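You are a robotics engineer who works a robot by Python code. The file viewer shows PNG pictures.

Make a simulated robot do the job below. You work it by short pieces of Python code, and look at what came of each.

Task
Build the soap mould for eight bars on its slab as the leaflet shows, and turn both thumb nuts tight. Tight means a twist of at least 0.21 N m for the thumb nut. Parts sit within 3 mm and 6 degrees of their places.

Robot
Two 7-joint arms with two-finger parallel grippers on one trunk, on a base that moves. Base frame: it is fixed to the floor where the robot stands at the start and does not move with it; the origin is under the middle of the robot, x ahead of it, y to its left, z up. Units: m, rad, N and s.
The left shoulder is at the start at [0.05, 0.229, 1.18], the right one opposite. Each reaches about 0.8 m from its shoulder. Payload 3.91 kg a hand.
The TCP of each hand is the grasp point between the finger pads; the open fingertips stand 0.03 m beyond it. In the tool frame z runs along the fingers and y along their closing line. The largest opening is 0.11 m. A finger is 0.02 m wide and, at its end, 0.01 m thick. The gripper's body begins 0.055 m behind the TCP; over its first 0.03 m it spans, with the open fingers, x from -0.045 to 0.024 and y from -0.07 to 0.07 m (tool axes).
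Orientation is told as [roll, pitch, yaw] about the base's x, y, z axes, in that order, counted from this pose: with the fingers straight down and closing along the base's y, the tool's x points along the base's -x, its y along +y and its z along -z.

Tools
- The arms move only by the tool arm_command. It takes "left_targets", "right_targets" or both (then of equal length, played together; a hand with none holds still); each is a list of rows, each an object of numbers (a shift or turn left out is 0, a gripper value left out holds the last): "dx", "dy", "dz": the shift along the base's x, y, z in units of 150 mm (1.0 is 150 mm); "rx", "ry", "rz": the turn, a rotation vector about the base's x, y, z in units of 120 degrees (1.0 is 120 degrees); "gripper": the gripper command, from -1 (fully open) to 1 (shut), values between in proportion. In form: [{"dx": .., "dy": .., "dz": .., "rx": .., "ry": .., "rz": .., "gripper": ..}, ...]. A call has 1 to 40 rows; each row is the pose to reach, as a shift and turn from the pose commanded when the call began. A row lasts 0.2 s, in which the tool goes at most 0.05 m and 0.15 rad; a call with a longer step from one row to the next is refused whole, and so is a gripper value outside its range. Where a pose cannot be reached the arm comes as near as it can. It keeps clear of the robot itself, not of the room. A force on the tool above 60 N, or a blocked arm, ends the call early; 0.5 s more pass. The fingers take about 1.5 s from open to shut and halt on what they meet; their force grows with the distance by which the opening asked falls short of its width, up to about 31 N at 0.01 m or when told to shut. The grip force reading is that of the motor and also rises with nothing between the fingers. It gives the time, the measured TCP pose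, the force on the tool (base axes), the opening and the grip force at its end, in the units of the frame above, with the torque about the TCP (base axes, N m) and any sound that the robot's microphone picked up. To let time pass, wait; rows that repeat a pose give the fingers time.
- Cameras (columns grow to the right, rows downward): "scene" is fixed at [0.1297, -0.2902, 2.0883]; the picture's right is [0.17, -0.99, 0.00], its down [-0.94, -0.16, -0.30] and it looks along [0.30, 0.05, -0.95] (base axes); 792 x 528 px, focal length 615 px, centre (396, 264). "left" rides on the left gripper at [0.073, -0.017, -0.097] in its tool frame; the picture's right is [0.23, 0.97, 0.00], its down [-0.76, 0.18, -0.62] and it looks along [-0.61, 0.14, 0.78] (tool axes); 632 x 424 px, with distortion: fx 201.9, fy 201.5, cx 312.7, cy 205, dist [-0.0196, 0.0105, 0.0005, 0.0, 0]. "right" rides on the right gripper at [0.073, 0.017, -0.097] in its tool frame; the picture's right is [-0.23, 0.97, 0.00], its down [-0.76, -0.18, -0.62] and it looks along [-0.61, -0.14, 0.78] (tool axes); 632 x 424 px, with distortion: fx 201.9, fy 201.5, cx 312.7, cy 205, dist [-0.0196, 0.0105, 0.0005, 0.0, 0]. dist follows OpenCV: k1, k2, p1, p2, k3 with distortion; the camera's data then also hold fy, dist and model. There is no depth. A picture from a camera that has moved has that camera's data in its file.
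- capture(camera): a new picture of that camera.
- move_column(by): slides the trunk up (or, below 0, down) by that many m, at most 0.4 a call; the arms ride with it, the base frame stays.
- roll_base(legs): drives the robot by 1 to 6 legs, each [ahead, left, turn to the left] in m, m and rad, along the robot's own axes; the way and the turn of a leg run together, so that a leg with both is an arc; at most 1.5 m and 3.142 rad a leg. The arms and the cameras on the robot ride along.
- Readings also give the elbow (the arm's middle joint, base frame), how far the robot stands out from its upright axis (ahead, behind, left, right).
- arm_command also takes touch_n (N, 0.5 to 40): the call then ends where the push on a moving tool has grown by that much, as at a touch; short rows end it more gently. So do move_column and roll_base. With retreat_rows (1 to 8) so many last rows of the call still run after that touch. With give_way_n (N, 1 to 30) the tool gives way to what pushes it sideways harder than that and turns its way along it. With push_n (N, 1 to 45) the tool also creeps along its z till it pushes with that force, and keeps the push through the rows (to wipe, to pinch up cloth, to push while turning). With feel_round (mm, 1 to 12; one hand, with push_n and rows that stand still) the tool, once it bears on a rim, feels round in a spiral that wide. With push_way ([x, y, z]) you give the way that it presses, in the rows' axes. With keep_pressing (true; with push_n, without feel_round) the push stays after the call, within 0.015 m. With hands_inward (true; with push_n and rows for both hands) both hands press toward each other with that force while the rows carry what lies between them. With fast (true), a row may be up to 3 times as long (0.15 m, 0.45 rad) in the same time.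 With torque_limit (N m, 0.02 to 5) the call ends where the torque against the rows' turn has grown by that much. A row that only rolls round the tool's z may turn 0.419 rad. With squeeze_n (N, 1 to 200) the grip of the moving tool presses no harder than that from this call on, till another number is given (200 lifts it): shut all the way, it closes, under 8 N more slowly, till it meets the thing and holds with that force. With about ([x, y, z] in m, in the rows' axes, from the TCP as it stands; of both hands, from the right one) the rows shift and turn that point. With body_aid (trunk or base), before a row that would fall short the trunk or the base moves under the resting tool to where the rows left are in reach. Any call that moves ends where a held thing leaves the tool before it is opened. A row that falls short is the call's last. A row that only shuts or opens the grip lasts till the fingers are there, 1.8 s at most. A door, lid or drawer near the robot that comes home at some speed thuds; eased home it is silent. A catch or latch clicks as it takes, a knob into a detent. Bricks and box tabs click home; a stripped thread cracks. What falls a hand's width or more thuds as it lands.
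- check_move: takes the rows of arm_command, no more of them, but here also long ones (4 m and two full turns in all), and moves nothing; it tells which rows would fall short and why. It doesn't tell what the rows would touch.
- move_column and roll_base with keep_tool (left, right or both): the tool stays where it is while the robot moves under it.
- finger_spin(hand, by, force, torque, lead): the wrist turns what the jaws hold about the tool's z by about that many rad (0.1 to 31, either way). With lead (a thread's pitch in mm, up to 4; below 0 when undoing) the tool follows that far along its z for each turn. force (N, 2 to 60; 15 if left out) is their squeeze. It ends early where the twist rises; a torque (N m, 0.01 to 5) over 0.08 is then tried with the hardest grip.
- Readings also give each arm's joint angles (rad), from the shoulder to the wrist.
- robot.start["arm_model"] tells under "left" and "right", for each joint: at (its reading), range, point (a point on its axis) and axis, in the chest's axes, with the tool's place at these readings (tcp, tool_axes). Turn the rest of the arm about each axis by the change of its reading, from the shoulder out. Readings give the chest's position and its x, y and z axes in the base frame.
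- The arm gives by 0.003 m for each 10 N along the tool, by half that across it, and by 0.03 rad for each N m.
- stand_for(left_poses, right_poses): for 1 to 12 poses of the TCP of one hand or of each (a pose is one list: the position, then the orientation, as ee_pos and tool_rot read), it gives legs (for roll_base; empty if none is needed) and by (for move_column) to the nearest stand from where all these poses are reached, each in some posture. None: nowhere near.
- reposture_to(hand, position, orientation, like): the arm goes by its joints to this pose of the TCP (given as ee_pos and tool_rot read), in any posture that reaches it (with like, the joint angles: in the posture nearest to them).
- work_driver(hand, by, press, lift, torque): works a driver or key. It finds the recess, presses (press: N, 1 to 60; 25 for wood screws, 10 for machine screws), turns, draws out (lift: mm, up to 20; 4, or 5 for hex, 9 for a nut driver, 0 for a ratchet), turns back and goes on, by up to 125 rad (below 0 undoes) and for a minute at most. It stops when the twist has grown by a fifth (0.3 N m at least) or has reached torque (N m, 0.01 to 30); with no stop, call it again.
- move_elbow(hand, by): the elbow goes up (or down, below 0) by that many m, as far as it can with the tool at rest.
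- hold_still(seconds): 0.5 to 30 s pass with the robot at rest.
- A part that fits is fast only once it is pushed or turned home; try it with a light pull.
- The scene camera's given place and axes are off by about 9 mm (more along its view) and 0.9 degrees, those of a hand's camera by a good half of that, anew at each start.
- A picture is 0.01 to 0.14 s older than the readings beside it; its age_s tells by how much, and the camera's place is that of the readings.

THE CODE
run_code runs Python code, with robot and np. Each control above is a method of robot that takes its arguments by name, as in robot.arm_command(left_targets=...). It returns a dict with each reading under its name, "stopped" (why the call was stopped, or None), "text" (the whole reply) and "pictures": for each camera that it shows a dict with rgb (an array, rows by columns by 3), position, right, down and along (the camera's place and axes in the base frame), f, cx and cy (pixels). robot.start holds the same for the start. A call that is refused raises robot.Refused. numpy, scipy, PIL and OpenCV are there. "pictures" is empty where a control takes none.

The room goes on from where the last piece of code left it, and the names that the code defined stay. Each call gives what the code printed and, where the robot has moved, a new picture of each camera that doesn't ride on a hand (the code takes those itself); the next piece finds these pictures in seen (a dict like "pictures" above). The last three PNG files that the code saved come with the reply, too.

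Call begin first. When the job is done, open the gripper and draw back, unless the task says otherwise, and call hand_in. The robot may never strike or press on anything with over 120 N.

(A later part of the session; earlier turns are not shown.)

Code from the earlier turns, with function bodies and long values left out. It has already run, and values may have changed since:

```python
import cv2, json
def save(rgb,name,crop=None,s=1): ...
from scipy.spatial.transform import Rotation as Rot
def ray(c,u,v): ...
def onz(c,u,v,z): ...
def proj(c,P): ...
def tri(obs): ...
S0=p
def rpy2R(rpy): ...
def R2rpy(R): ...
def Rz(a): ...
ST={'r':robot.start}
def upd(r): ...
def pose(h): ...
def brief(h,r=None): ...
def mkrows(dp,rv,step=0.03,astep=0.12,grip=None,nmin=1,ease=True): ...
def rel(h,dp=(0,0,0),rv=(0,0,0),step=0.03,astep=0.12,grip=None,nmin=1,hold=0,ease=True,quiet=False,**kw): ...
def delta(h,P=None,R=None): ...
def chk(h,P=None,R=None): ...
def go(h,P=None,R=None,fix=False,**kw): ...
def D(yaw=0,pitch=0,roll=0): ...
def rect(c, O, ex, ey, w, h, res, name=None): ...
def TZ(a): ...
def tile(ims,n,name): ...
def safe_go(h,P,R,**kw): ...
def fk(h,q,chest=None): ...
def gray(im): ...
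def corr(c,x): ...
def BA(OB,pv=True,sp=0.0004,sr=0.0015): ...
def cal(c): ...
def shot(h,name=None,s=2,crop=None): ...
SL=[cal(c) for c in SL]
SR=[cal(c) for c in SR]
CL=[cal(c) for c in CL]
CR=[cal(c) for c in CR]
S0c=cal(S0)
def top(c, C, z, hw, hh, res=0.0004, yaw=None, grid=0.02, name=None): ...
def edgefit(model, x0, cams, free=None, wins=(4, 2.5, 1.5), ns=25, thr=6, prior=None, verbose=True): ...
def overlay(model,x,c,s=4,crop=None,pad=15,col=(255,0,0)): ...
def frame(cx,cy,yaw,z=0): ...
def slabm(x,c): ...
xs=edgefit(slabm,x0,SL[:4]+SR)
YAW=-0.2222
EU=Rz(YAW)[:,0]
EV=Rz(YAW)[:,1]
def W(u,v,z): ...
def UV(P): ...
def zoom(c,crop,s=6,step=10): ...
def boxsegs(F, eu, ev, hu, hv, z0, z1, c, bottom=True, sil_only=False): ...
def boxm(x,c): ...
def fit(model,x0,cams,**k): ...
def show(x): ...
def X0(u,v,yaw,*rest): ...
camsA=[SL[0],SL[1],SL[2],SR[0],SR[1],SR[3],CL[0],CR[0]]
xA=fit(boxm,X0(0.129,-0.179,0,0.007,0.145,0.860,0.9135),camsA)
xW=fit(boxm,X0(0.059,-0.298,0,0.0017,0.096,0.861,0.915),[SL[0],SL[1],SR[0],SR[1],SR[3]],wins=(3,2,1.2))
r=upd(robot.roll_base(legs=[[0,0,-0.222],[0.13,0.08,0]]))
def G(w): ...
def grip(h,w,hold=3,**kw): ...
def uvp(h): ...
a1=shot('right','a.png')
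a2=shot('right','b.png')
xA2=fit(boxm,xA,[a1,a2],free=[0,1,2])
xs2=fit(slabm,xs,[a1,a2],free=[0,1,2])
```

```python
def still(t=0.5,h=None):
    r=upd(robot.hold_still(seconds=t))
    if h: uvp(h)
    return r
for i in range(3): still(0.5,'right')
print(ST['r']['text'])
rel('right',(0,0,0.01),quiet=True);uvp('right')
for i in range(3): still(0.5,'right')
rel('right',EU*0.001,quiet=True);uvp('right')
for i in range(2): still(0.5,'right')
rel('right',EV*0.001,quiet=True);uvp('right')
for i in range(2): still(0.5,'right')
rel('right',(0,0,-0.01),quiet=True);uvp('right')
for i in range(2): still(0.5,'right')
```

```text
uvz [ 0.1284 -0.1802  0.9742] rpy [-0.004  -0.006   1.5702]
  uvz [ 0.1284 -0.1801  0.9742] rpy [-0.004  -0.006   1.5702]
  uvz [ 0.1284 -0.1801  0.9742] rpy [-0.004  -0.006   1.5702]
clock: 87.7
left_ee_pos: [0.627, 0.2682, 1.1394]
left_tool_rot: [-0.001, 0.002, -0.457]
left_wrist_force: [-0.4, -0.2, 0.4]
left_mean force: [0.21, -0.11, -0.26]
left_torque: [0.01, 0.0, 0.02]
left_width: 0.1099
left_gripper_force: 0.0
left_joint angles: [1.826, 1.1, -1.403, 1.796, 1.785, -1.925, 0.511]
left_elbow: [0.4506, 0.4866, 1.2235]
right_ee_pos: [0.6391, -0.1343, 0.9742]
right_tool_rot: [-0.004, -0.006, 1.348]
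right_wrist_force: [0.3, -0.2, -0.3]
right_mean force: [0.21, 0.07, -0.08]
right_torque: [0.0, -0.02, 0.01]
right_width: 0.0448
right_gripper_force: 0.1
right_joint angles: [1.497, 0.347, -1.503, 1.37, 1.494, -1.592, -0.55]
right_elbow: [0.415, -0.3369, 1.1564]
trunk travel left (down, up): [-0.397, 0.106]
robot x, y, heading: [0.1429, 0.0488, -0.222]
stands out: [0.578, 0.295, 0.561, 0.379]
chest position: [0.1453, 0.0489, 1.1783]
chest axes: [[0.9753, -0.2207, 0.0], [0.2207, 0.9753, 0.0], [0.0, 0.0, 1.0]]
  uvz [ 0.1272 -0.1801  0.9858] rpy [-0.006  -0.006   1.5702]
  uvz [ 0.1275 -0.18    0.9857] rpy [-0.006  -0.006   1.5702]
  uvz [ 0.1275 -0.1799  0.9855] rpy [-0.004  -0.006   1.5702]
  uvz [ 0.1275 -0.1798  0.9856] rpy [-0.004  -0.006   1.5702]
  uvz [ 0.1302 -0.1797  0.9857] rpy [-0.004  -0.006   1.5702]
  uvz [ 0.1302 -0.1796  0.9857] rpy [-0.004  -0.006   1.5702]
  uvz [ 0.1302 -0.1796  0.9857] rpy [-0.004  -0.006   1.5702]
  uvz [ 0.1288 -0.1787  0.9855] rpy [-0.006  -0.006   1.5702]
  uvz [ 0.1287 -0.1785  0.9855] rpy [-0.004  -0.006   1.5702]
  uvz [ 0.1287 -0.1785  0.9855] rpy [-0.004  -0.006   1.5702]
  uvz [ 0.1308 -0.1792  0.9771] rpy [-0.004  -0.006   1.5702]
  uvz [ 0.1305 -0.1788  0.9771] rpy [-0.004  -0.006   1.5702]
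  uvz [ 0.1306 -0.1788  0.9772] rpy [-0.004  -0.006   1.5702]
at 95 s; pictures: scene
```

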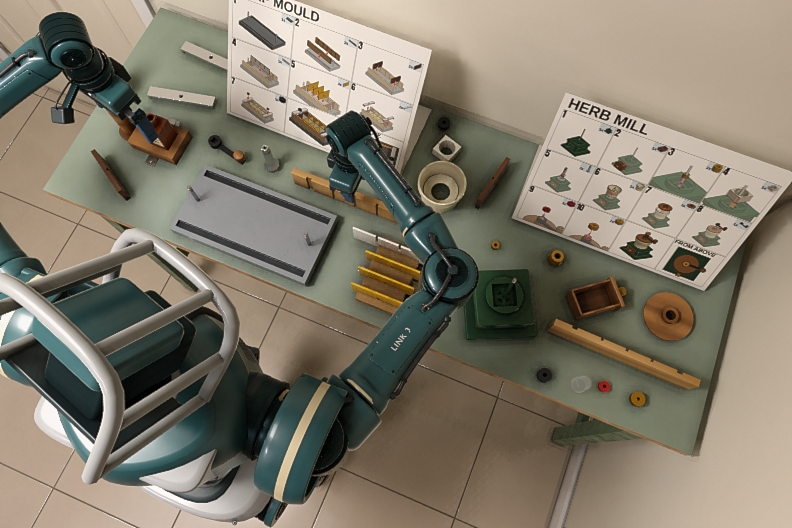

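```python
def camM(c):
    M=np.stack([c['right'],c['down'],c['along']],1);U,_,Vt=np.linalg.svd(M);return U@Vt
MOUNT={}
for h in ('left','right'):
    cs=[c for c in CL+SL+CR+SR if c['hand']==h]
    ts=np.array([c['R'].T@(c['position']-c['tcp']) for c in cs]);Rs=Rot.from_matrix([c['R'].T@camM(c) for c in cs])
    MOUNT[h]=(ts.mean(0),Rs.mean().as_matrix())
    print(h,ts.mean(0),ts.std(0),(Rs*Rs.mean().inv()).as_rotvec().std(0))
def toolof(c):
    t,M=MOUNT[c['hand']];R=camM(c)@M.T;return c['position']-R@t,R
def pr(tag,P,R): print('  %-5s'%tag,UV(P),R2rpy(R)-np.array([0,0,YAW]))
def cmp(h):
    pr('read',*pose(h));c=shot(h);pr('cam',*toolof(c));pr('fk',*fk(h,ST['r'][h+'_joint angles'])[:2]);return c
cs=[cmp('right')]
for d in ([0,0,0.003],[0,0,-0.003],EU*0.001,-EU*0.001):
    rel('right',d,quiet=True,hold=1);still();print(d);cs.append(cmp('right'))
g0=gray(cs[0]['rgb'])
for c in cs[1:]:
    print([np.round(cv2.phaseCorrelate(g0[y0:y0+80,x0_:x0_+80].copy(),gray(c['rgb'])[y0:y0+80,x0_:x0_+80].copy(),cv2.createHanningWindow((80,80),cv2.CV_32F))[0],2) for x0_,y0 in ((140,130),(260,60),(350,60),(440,120))])
```

```text
left [ 0.0811 -0.0179 -0.1025] [0.001  0.001  0.0009] [0.0017 0.0015 0.0011]
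right [ 0.0728  0.0216 -0.0987] [0.0004 0.0006 0.0008] [0.001  0.0014 0.001 ]
  read  [ 0.1306 -0.1788  0.9772] [-0.004  -0.006   1.5702]
  cam   [ 0.1289 -0.1777  0.9756] [-0.0037 -0.0075  1.5704]
  fk    [ 0.1293 -0.1799  0.9761] [-0.0035 -0.0039  1.5682]
[0, 0, 0.003]
  read  [ 0.1287 -0.178   0.9774] [-0.004  -0.006   1.5702]
  cam   [ 0.1276 -0.1779  0.9769] [-0.0035 -0.0069  1.5708]
  fk    [ 0.1295 -0.1799  0.9792] [-0.0046 -0.0045  1.5681]
[0, 0, -0.003]
  read  [ 0.1291 -0.1788  0.9757] [-0.004  -0.006   1.5702]
  cam   [ 0.1282 -0.1785  0.9762] [-0.0044 -0.0062  1.5696]
  fk    [ 0.1292 -0.1798  0.9767] [-0.0037 -0.005   1.5681]
[ 0.001  -0.0002 -0.    ]
  read  [ 0.1295 -0.1779  0.9756] [-0.004  -0.006   1.5702]
  cam   [ 0.1291 -0.1784  0.9751] [-0.0038 -0.0056  1.5722]
  fk    [ 0.1304 -0.1792  0.9767] [-0.0043 -0.0044  1.5691]
[-0.001   0.0002  0.    ]
  read  [ 0.1295 -0.178   0.9756] [-0.004  -0.006   1.5702]
  cam   [ 0.1291 -0.1785  0.9751] [-0.0038 -0.0056  1.572 ]
  fk    [ 0.1304 -0.1792  0.9767] [-0.0043 -0.0044  1.5691]
[array([ 1.49, -1.27]), array([ 0.16, -0.79]), array([-0.81, -0.73]), array([-1.28, -1.11])]
[array([0.09, 0.04]), array([-0.03,  0.12]), array([0.04, 0.18]), array([-0.  ,  0.06])]
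[array([ 0.75, -0.6 ]), array([ 0.91, -0.7 ]), array([ 1.23, -0.47]), array([ 0.93, -0.53])]
[array([ 0.88, -0.43]), array([ 1.07, -0.75]), array([ 1.24, -0.53]), array([ 0.92, -0.54])]
at 99 s; pictures: scene
```

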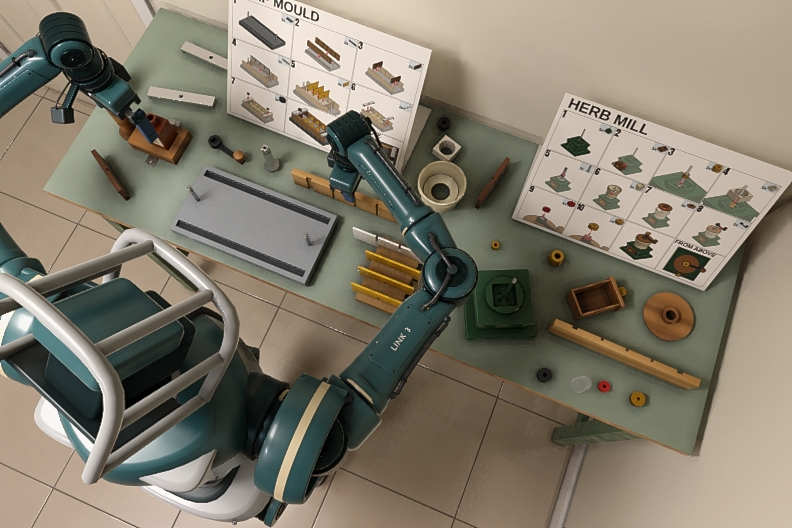

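```python
BI={h:[np.zeros(3),np.zeros(3),None] for h in ('left','right')}
BI['right'][0]=-(0.0007*EU-0.0014*EV+np.array([0,0,0.0008]));BI['right'][1]=np.array([0,0,0.002])
def rawpose(h):
    r=ST['r']; return np.array(r[h+'_ee_pos']),rpy2R(r[h+'_tool_rot'])
def biasupd(h,P,R,g):
    Pf,Rf,_=fk(h,ST['r'][h+'_joint angles']);b=BI[h]
    b[0]=b[0]+g*((P-Pf)-b[0]);b[1]=b[1]+g*(Rot.from_matrix(R@Rf.T).as_rotvec()-b[1])
def upd(r):
    if 'left_ee_pos' in r:
        ST['r']=r
        for h in ('left','right'):
            P,R=rawpose(h);b=BI[h]
            d=1 if b[2] is None else np.linalg.norm(P-b[2][0])+0.1*Rot.from_matrix(R@b[2][1].T).magnitude()
            if d>0.0005:
                biasupd(h,P,R,min(0.6,0.15+d*2));b[2]=(P,R)
    return r
for h in BI: BI[h][2]=rawpose(h) if h=='right' else None
def pose(h):
    Pf,Rf,_=fk(h,ST['r'][h+'_joint angles']);b=BI[h]
    return Pf+b[0],Rot.from_rotvec(b[1]).as_matrix()@Rf
def uvp(h): pr(h,*pose(h))
def brief(h,r=None):
    r=r or ST['r'];P,R=pose(h);Fw=np.array(r.get(h+'_mean force',r[h+'_wrist_force']));T=np.array(r[h+'_torque']);Q=Rz(-YAW)
    print(h,'t',r.get('clock'),'uvz',UV(P),'rpy',np.round(R2rpy(R)-[0,0,YAW],3),'F',np.round(Q@Fw,1),'T',np.round(Q@T,2),'w',r[h+'_width'],'gf',r[h+'_gripper_force'],'stop',r['stopped'])
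def extra(r):
    ks=('clock','left_','right_','trunk','robot x','stands','chest')
    t=[l for l in r['text'].split('\n') if not l.startswith(ks)]
    if t: print('   >>',' | '.join(t))
_rel=rel
def rel(h,*a,**k):
    r=_rel(h,*a,**k);extra(r);return r
go('right',W(0.1293,-0.1786,0.922),D(yaw=np.pi/2+0.002),touch_n=6,step=0.012)
a3=shot('right','a.png')
grip('right',0.0,squeeze_n=30)
still(0.5);brief('right')
a4=shot('right','b.png')
```

```text
right t 101.2 uvz [ 0.129  -0.1786  0.922 ] rpy [ 0.003 -0.003  1.571] F [-0.6 -0.2  0.6] T [ 0.07 -0.02  0.02] w 0.0448 gf 0.1 stop None
   >> right joints allow a turn about the tool's z of: [3.491, -2.443]
right t 102.6 uvz [ 0.1285 -0.1792  0.9215] rpy [0.003 0.004 1.571] F [-0.1  0.4 -0.1] T [-0.03  0.03  0.03] w 0.0135 gf 31.0 stop None
right t 103.1 uvz [ 0.1286 -0.1793  0.9215] rpy [0.003 0.004 1.571] F [-0.4  0.1  0.3] T [ 0.04 -0.02 -0.04] w 0.0135 gf 31.1 stop None
at 103 s; pictures: scene, a.png, b.png
```

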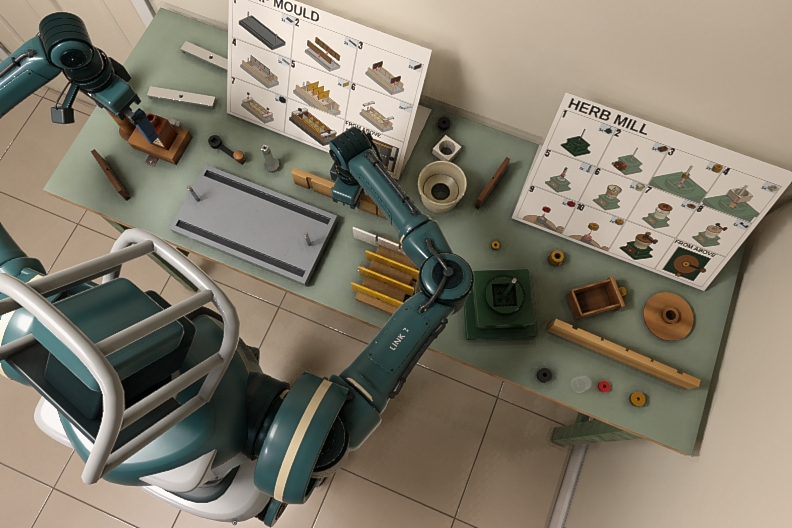

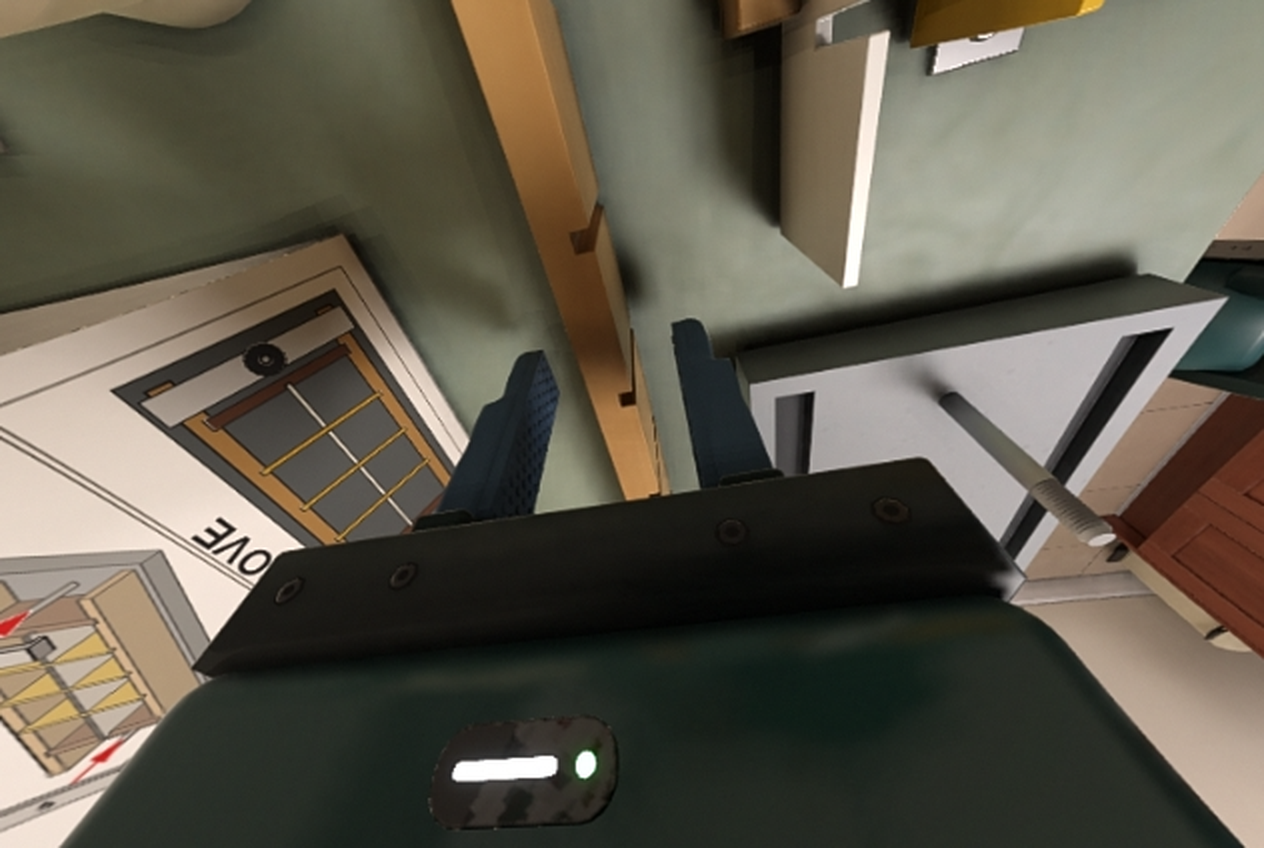

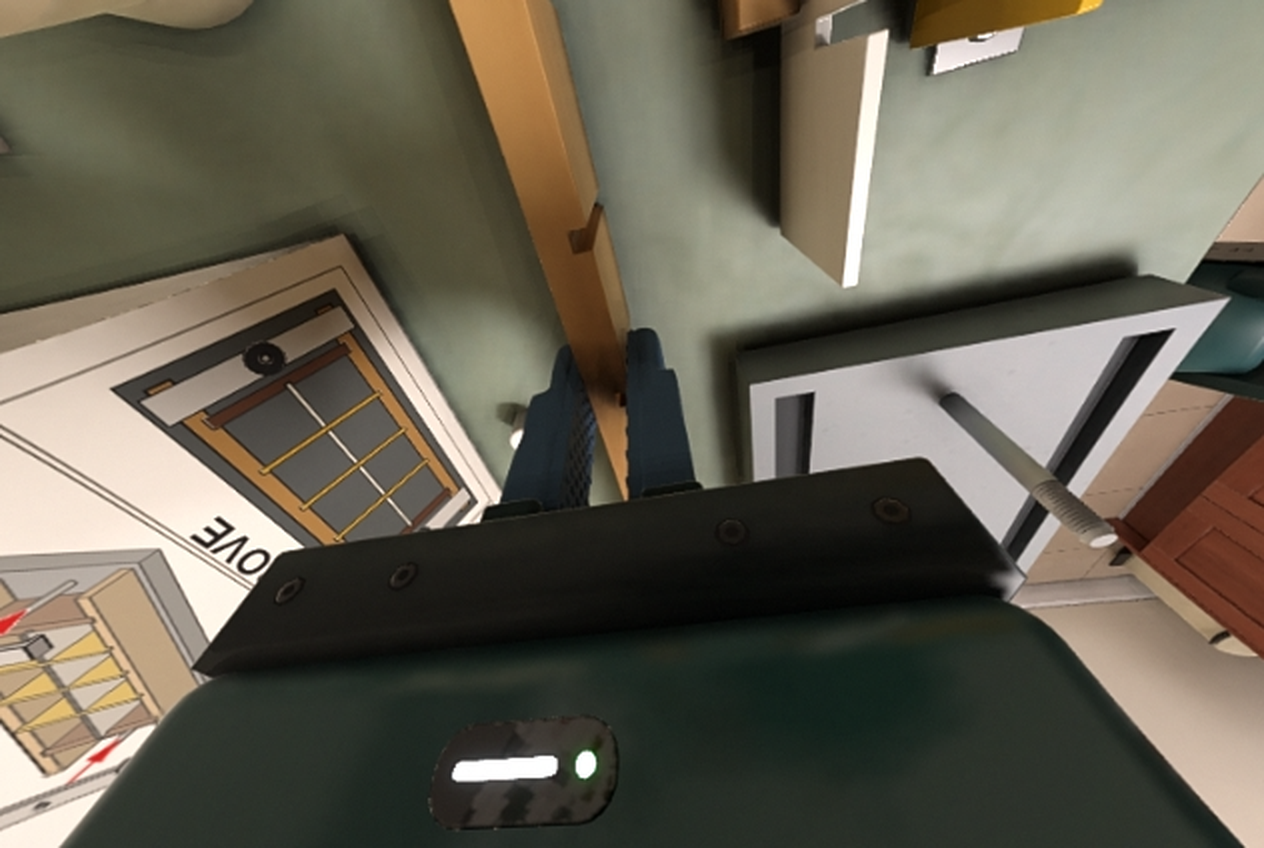

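```python
def slotsegs(F,eu,ev,hu,z0,z1,slots,depth,c,face=-1):
    S=[]
    for vc,hw in slots:
        for e in (1,-1):
            v=vc+e*hw
            S.append((F(face*hu,v,z0),F(face*hu,v,z1),e*ev))
    return S
def wallslots(x,c):
    F,eu,ev=frame(x[0],x[1],x[2]);p1,p2,w1,w2=x[7:11]
    return slotsegs(F,eu,ev,x[3],x[5],x[6],[(0,w1),(p1,w1),(-p1,w1),(p2,w2),(-p2,w2)],0,c)
xAs=fit(lambda x,c:boxm(x,c)+wallslots(x,c),[*xA,0.051,0.104,0.0022,0.005],[SL[0],SL[1],SR[0],SR[3],CL[0],CR[0]],wins=(2,1.5,1));show(xAs)
tile([overlay(wallslots,xAs,c,1200) for c in (SR[3],CL[0])],1,'t.png')
rel('right',(0,0,0.07),step=0.015)
go('right',W(0.0619,0,0.99),D(yaw=np.pi/2))
go('right',W(0.0619,0,0.957),D(yaw=np.pi/2),step=0.01,touch_n=4)
still(0.5);brief('right')
a5=shot('right','a.png')
```

```text
n 1142 med res 0.323 x [ 0.6398 -0.1327 -0.2158  0.0066  0.1452  0.8596  0.914   0.0499  0.1054  0.0025  0.0057]
  uv [ 0.1287 -0.1784] yaw-YAW 0.0064 rest [0.0066 0.1452 0.8596 0.914  0.0499 0.1054 0.0025 0.0057]
right t 104.9 uvz [ 0.1274 -0.1783  0.9912] rpy [0.003 0.004 1.57 ] F [ 0.1  0.2 -1.5] T [-0.01 -0.01  0.  ] w 0.0135 gf 30.7 stop None
   >> right joints allow a turn about the tool's z of: [3.491, -2.443]
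right t 106.1 uvz [ 0.1125 -0.1353  0.9921] rpy [0.001 0.004 1.568] F [0.5 0.3 0.2] T [-0.01  0.01  0.03] w 0.0 gf 20.4 stop stopped in row 4 (right hand): the held thing left the tool; the commanded pose is now the measured one
   >> right joints allow a turn about the tool's z of: [3.491, -2.443] | stopped in row 4 (right hand): the held thing left the tool; the commanded pose is now the measured one
right t 112.5 uvz [0.0625 0.0001 0.9562] rpy [0.002 0.003 1.568] F [ 0.2 -0.7  0.2] T [-0.01 -0.01 -0.03] w 0.0 gf 20.4 stop None
   >> right joints allow a turn about the tool's z of: [3.316, -2.618]
right t 113.0 uvz [0.0625 0.0001 0.9562] rpy [0.002 0.003 1.568] F [ 0.  -0.1 -0.1] T [-0.03 -0.06  0.  ] w 0.0 gf 21.0 stop None
at 113 s; pictures: scene, t.png, a.png
```

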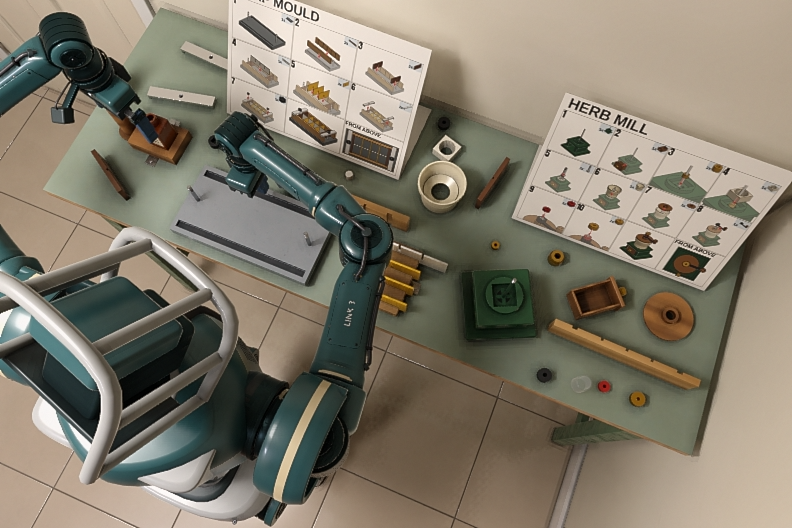

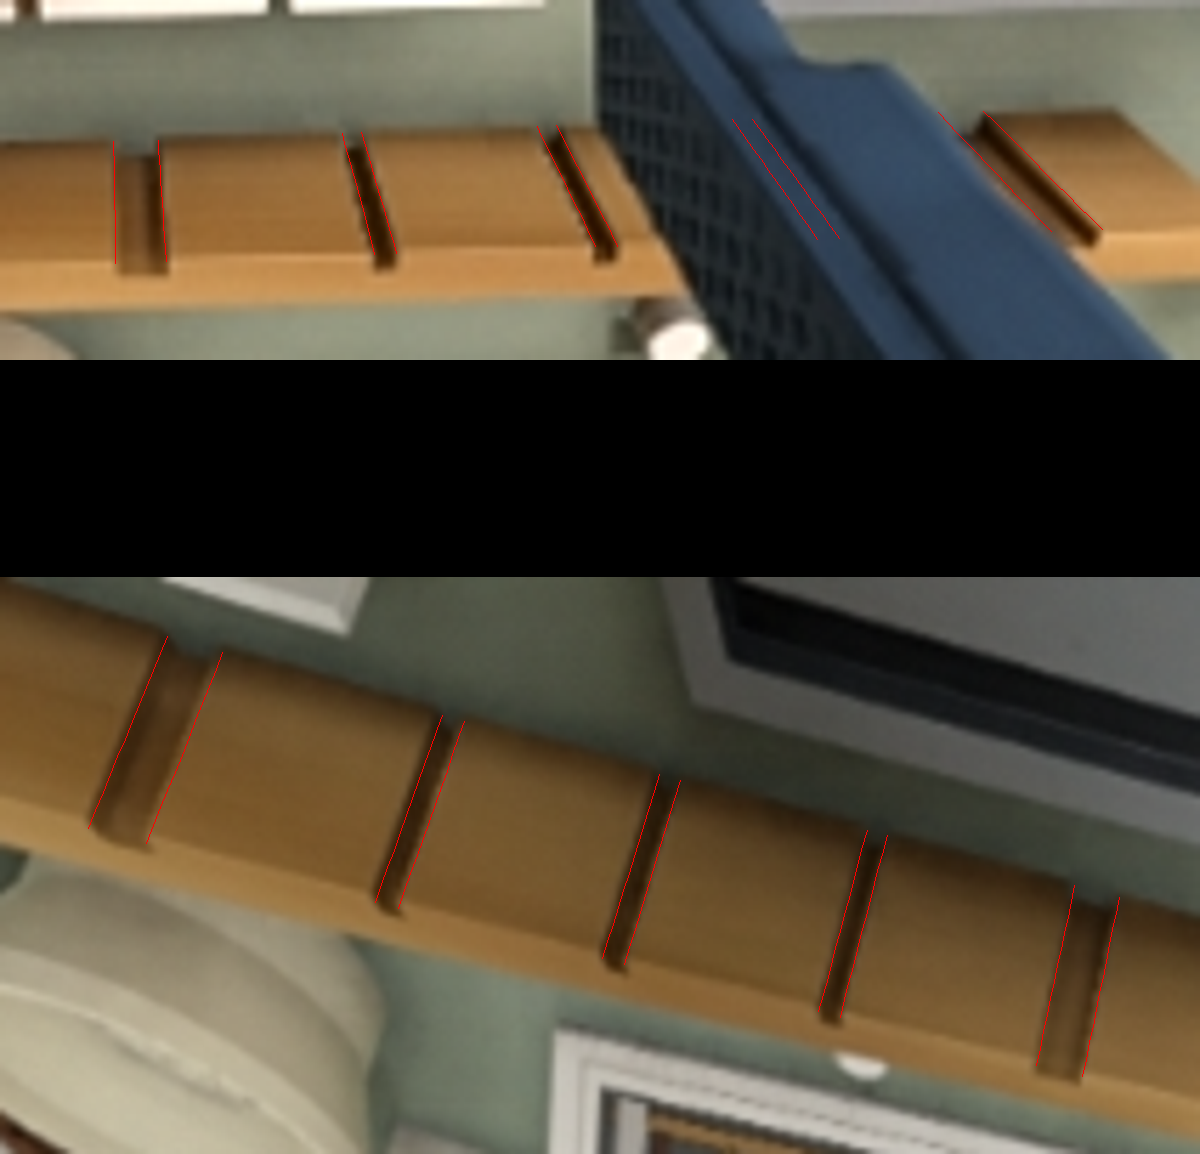

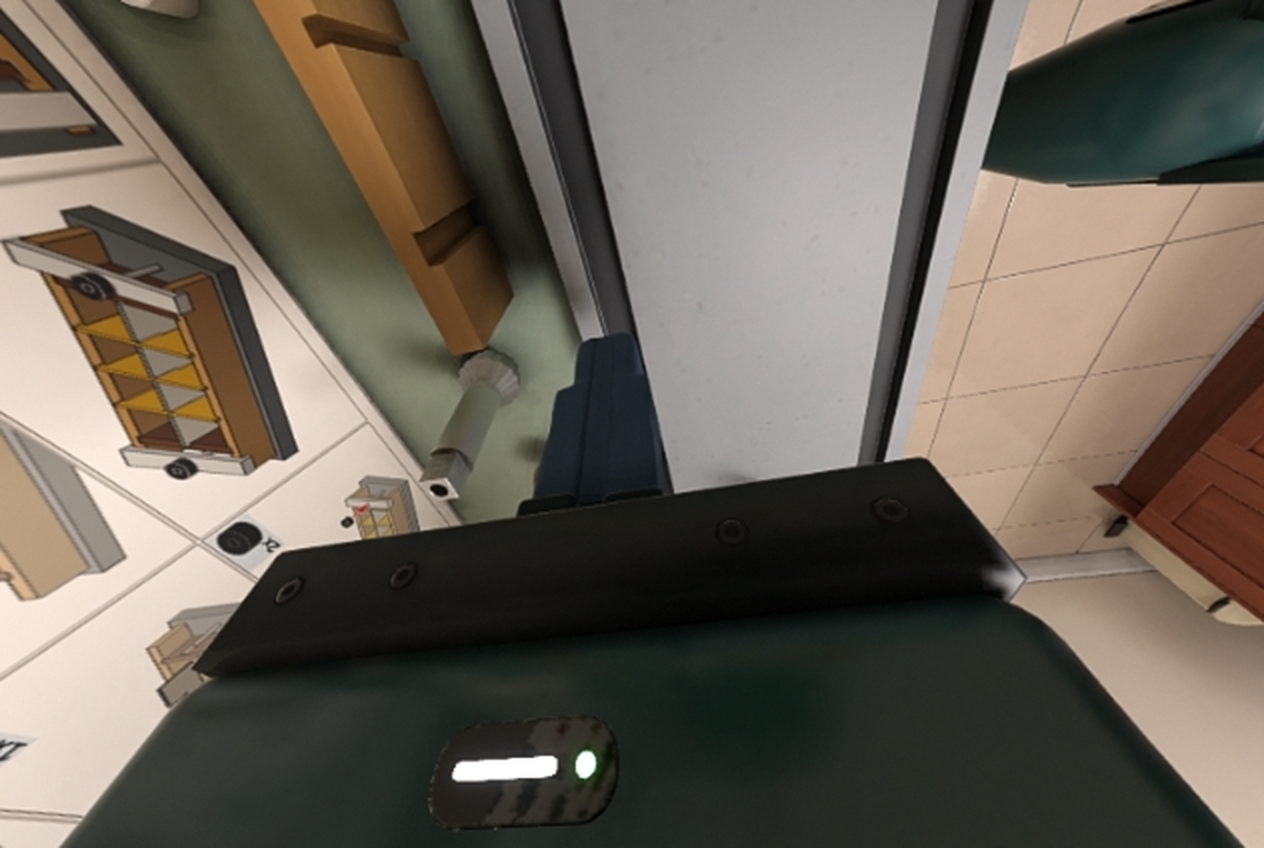

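```python
class Stop(Exception): pass
def mv(h,P=None,R=None,**k):
    r=go(h,P,R,**k)
    if r['stopped']: raise Stop(r['stopped'])
    return r
def extra(r):
    ks=('clock','left_','right_','trunk','robot x','stands','chest','right joints','left joints','stopped in')
    t=[l for l in r['text'].split('\n') if not l.startswith(ks)]
    if t: print('   >>',' | '.join(t))
mv('right',W(0.06,0,1.05),grip=-1)
mv('right',W(0.06,-0.14,1.06),D(yaw=0.2),hold=1)
b1=shot('right','a.png')
mv('right',W(0.02,-0.36,1.10),D(yaw=0.2),hold=1)
b2=shot('right');sc=shot('scene')
tile([zoom(S0,(190,120,480,260),4,20),zoom(sc,(190,120,480,260),4,20)],1,'t.png')
```

```text
right t 114.6 uvz [0.0598 0.0001 1.0506] rpy [-0.002  0.002  1.57 ] F [-0.5  0.4  0. ] T [-0.    0.01 -0.03] w 0.1098 gf 0.1 stop None
right t 117.7 uvz [ 0.0594 -0.141   1.0593] rpy [ 0.006 -0.003  0.203] F [-0.2 -0.2  0.4] T [-0.   -0.04 -0.01] w 0.1098 gf 0.0 stop None
right t 120.1 uvz [ 0.0203 -0.3595  1.0998] rpy [-0.001 -0.     0.205] F [ 0.3 -0.4  0.1] T [ 0.01 -0.01 -0.01] w 0.1098 gf 0.2 stop None
at 120 s; pictures: scene, a.png, t.png
```

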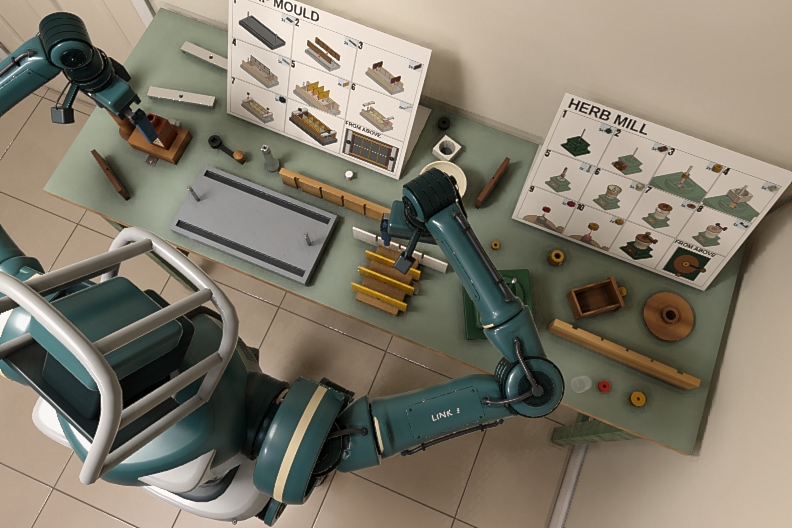

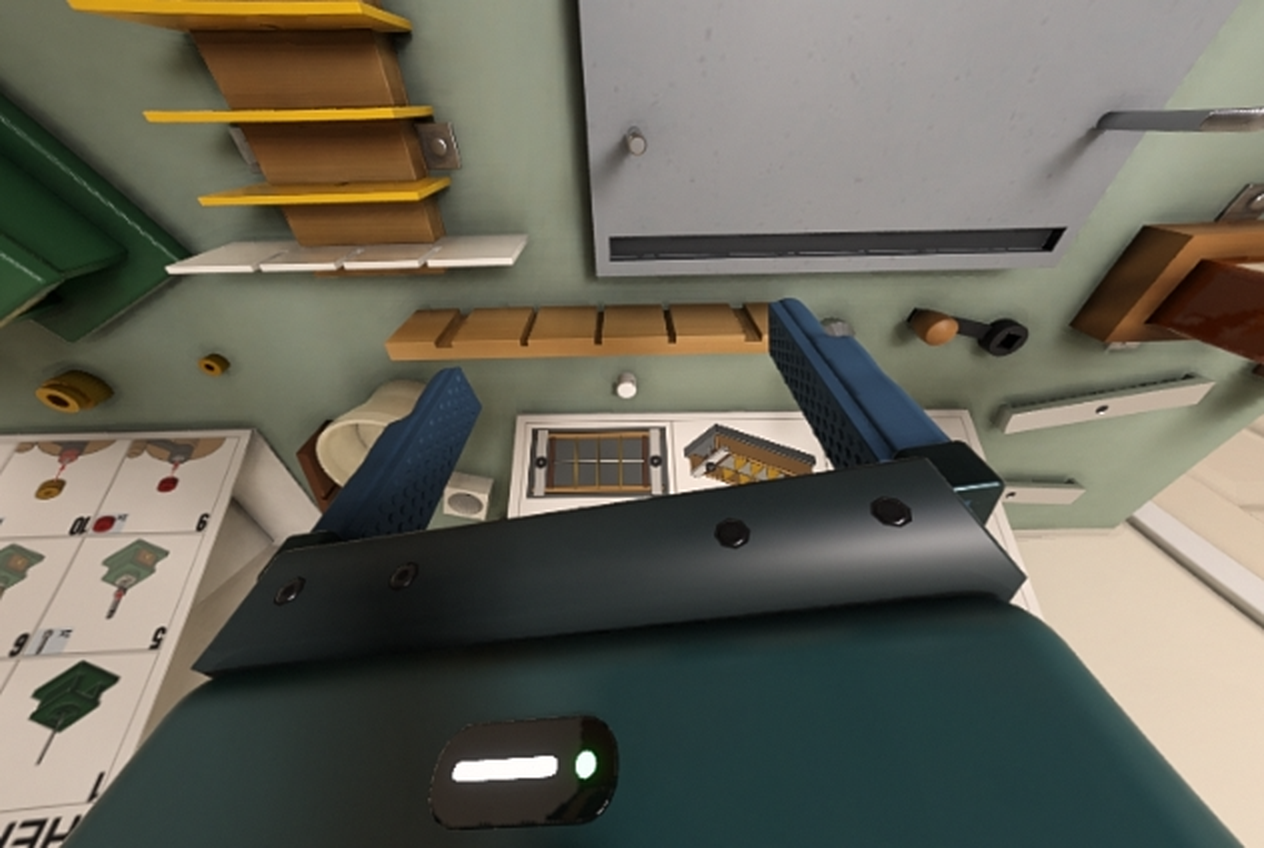

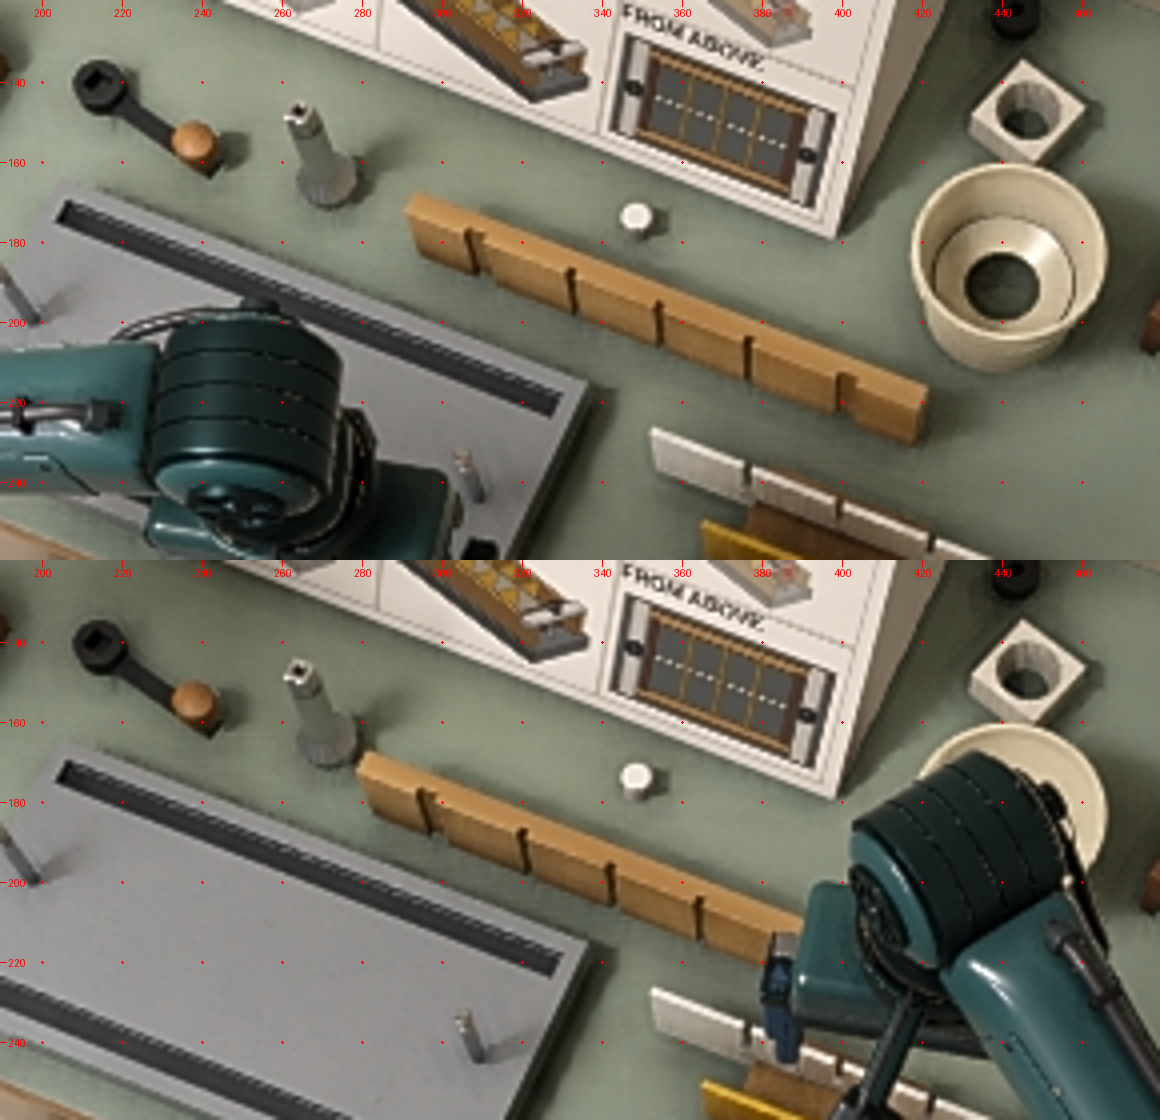

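```python
wm=lambda x,c:boxm(x,c)+wallslots(x,c)
xA=np.array(xAs);xA[3]=0.007;xA[:3]=X0(0.120,-0.156,0.0)
xA=fit(wm,xA,[b1,b2,a5],free=[0,1,2],wins=(5,3,1.5,1));show(xA)
fit(slabm,xs,[b1,b2,a5],free=[0,1,2]);
tile([overlay(wm,xA,c,700) for c in (b1,b2,a5)],2,'t.png')
for nm,ob in dict(knob=[(b1,467.5,164),(S0c,238,155),(SL[0],338,210)],white=[(b1,312.5,193.5),(a1,278,161.5)],burrtop=[(a5,220,244),(CL[0],351.5,130),(SL[0],299.5,234)]).items():
    print(nm,UV(tri(ob)[0]))
```

```text
n 342 med res 0.205 x [ 0.6367 -0.107  -0.2223  0.007   0.1452  0.8596  0.914   0.0499  0.1054  0.0025  0.0057]
  uv [ 0.12  -0.154] yaw-YAW -0.0001 rest [0.007  0.1452 0.8596 0.914  0.0499 0.1054 0.0025 0.0057]
n 223 med res 0.269 x [ 0.5535  0.069  -0.2209  0.8884  0.0543  0.0694  0.1454]
knob [0.1275 0.1003 0.8832]
white [ 0.1824 -0.1363  0.8741]
burrtop [0.138  0.0298 0.9488]
at 120 s; pictures: t.png
```

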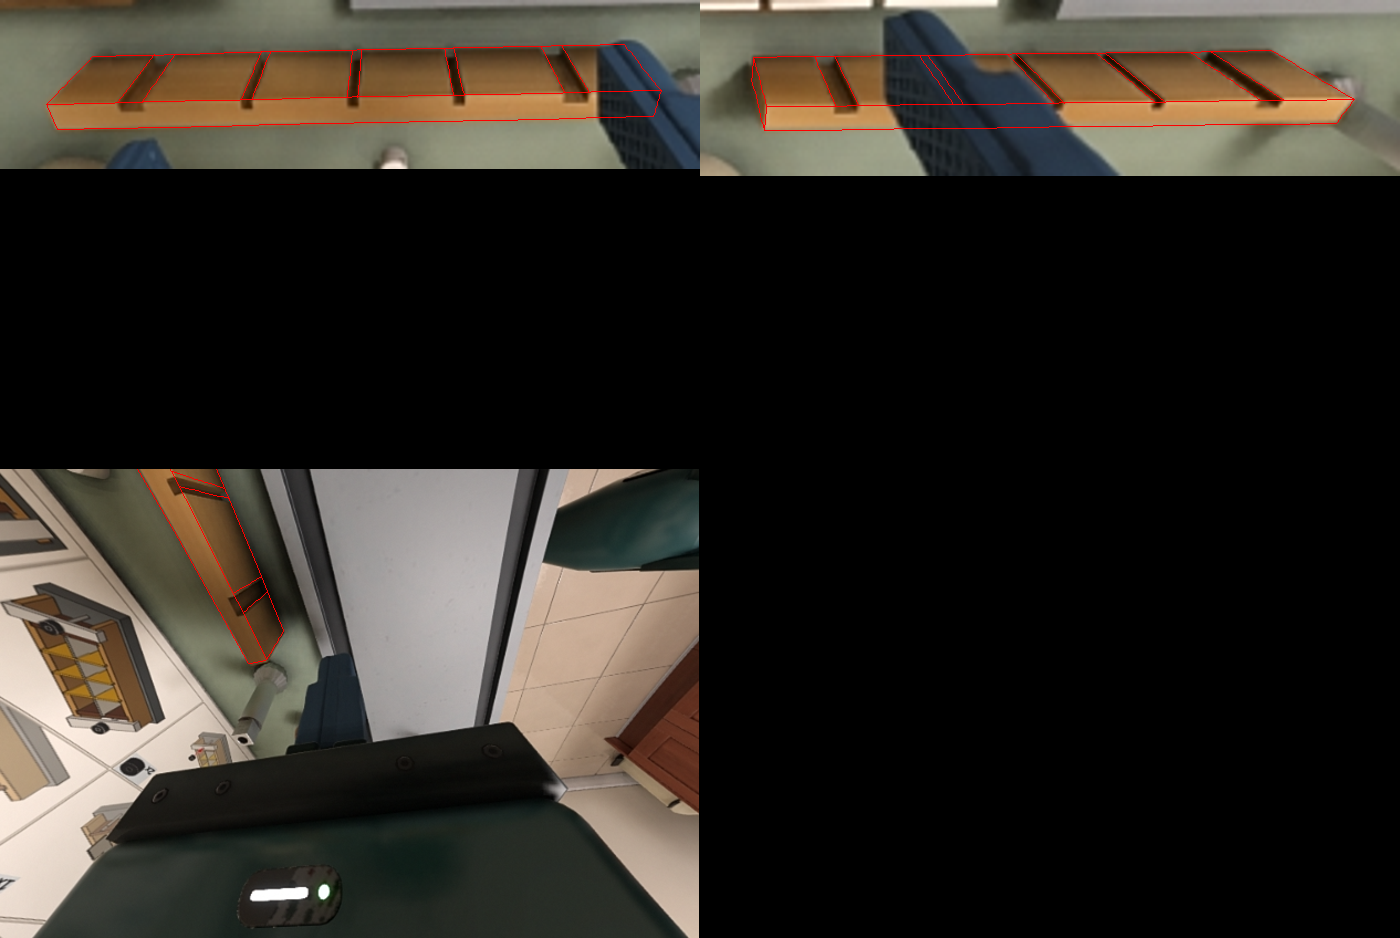

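```python
mv('right',W(0.120,-0.154,0.99),D(yaw=np.pi/2),grip=G(0.036),hold=1)
mv('right',W(0.120,-0.154,0.96),D(yaw=np.pi/2))
mv('right',W(0.120,-0.154,0.9145),D(yaw=np.pi/2),touch_n=6,step=0.012)
grip('right',0.0,squeeze_n=200)
g0=shot('right');PG=pose('right')
rel('right',(0,0,0.006),step=0.003,hold=2)
g1=shot('right')
r=rel('right',-EV*0.03,step=0.015,hold=1)
if not r['stopped']: r=rel('right',EV*0.03,step=0.015,hold=1)
still(2);brief('right')
g2=shot('right')
tile([zoom(g,(210,0,400,260),3,20) for g in (g0,g1,g2)],3,'t.png')
```

```text
right t 123.3 uvz [ 0.1208 -0.1533  0.9906] rpy [-0.002  0.003  1.565] F [-0.8  0.1  0.4] T [-0.02 -0.01 -0.02] w 0.0367 gf 0.1 stop None
right t 124.1 uvz [ 0.1195 -0.1536  0.9611] rpy [-0.002  0.003  1.565] F [ 0.8 -0.1 -0.4] T [ 0.04 -0.    0.02] w 0.0367 gf 0.0 stop None
right t 126.4 uvz [ 0.1193 -0.154   0.9135] rpy [ 0.001 -0.001  1.571] F [-0.2 -0.2  0.1] T [ 0.01 -0.03 -0.01] w 0.0367 gf 0.0 stop None
right t 127.5 uvz [ 0.1192 -0.154   0.9135] rpy [ 0.001 -0.001  1.571] F [-0.3 -0.2  0.2] T [ 0.    0.   -0.02] w 0.0137 gf 30.7 stop None
right t 128.5 uvz [ 0.1197 -0.1543  0.92  ] rpy [ 0.001 -0.003  1.572] F [-0.3  0.1 -1.7] T [0.   0.   0.03] w 0.0137 gf 31.1 stop None
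right t 129.5 uvz [ 0.1206 -0.1864  0.9202] rpy [ 0.002 -0.001  1.573] F [ 0.1  0.6 -0.8] T [-0.03 -0.02  0.  ] w 0.0137 gf 31.0 stop None
right t 130.2 uvz [ 0.1208 -0.1556  0.9203] rpy [ 0.002 -0.001  1.571] F [ 0.7  0.3 -1.3] T [-0.   -0.04  0.  ] w 0.0137 gf 31.1 stop None
right t 132.2 uvz [ 0.1207 -0.156   0.9204] rpy [ 0.002 -0.001  1.571] F [ 0.  -0.1 -1.5] T [ 0.   -0.02  0.  ] w 0.0137 gf 31.4 stop None
at 132 s; pictures: scene, t.png
```

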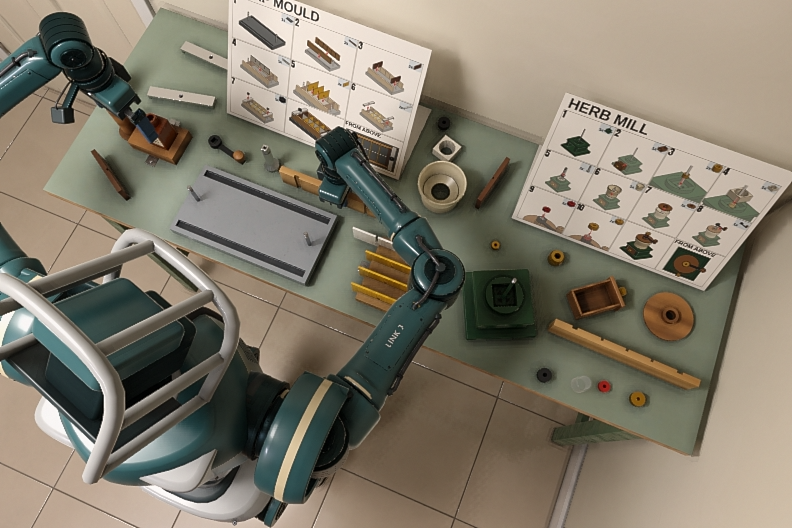

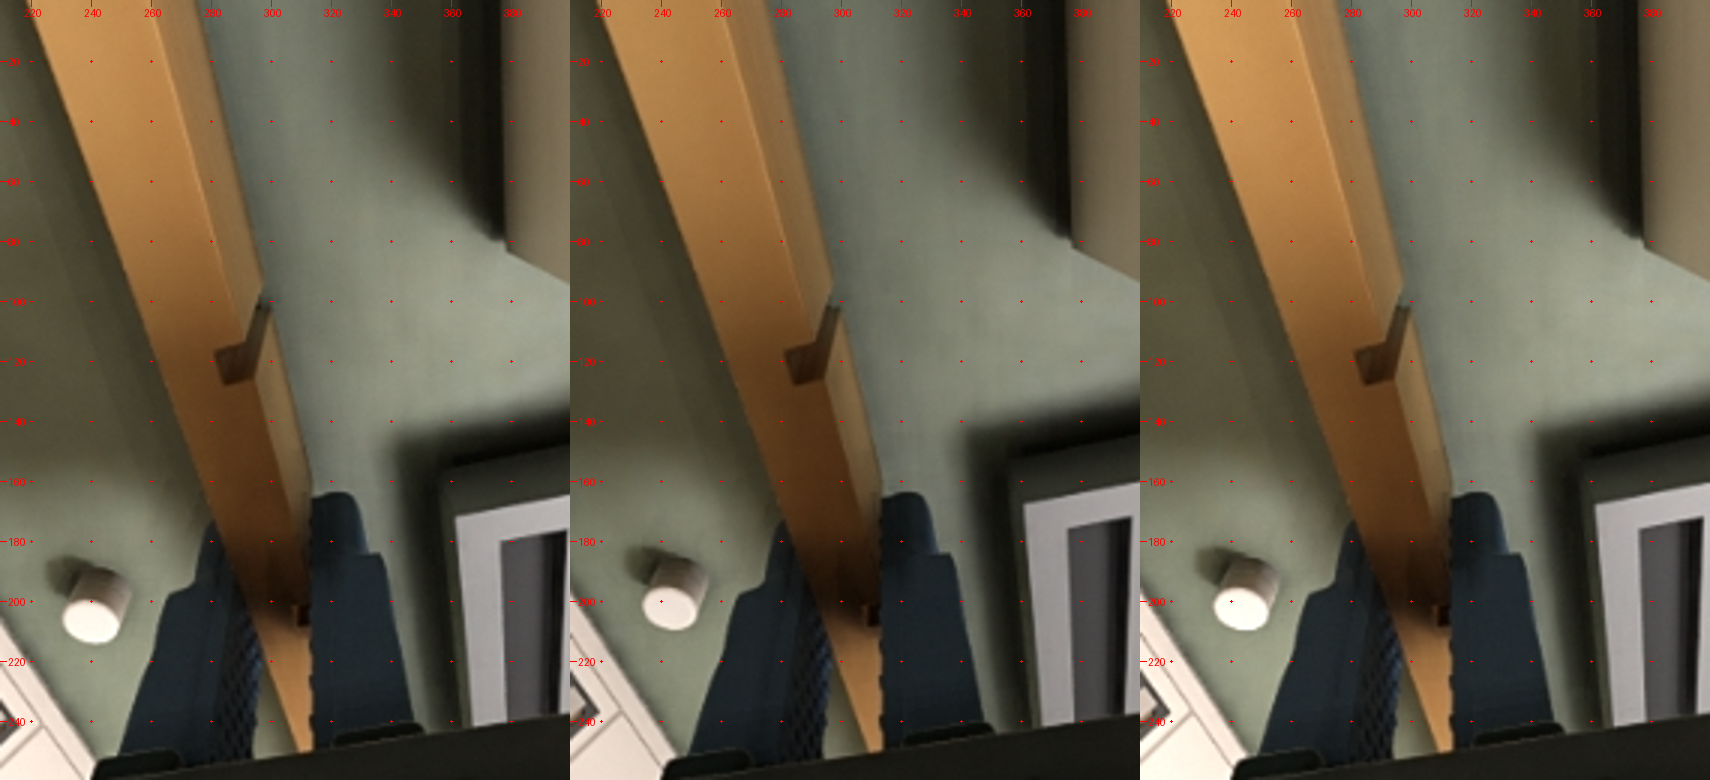

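```python
mv('right',W(0.120,-0.155,0.950),D(yaw=np.pi/2),step=0.01)
mv('right',W(0.092,-0.13,0.950),D(yaw=np.pi/2),step=0.012)
mv('right',W(0.085,-0.03,0.950),D(yaw=np.pi/2),step=0.012)
mv('right',W(0.0619,0.0,0.948),D(yaw=np.pi/2),step=0.01,hold=1)
mv('left',W(-0.02,0.24,1.08),D(yaw=-0.9))
chk('left',W(0.0,0.20,0.99),D(yaw=-1.2))
mv('left',W(0.0,0.20,0.99),D(yaw=-1.2),hold=1)
still(0.5);brief('right')
r1=shot('right','a.png');l1=shot('left','b.png')
```

```text
right t 133.5 uvz [ 0.1193 -0.1542  0.9503] rpy [ 0.002 -0.002  1.57 ] F [-0.2  0.2 -1.9] T [-0.02 -0.    0.01] w 0.0137 gf 30.6 stop None
right t 135.0 uvz [ 0.0923 -0.1294  0.949 ] rpy [ 0.001 -0.001  1.572] F [ 0.5 -0.5 -2.8] T [ 0.01  0.02 -0.01] w 0.0137 gf 31.0 stop None
right t 137.6 uvz [ 0.0847 -0.029   0.9497] rpy [-0.005 -0.005  1.572] F [-0.8  0.1 -1.6] T [ 0.02 -0.03 -0.02] w 0.0137 gf 31.4 stop None
right t 139.0 uvz [ 0.0617 -0.0013  0.9495] rpy [0.004 0.    1.571] F [-0.3 -0.1 -1.3] T [-0.01  0.02 -0.02] w 0.0137 gf 31.3 stop None
left t 141.0 uvz [-0.0193  0.2398  1.0797] rpy [ 0.001 -0.001 -0.898] F [ 0.4 -0.2 -0.5] T [0.01 0.02 0.02] w 0.1099 gf 0.1 stop None
every row is in reach
left t 142.7 uvz [-0.0003  0.1995  0.9914] rpy [-0.006  0.006 -1.204] F [-0.3  0.3 -0.1] T [ 0.04 -0.    0.01] w 0.1099 gf 0.2 stop None
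right t 143.2 uvz [ 0.0619 -0.0013  0.9498] rpy [0.003 0.    1.573] F [-0.1 -0.1 -1.5] T [-0.02 -0.    0.03] w 0.0137 gf 30.7 stop None
at 143 s; pictures: scene, a.png, b.png
```

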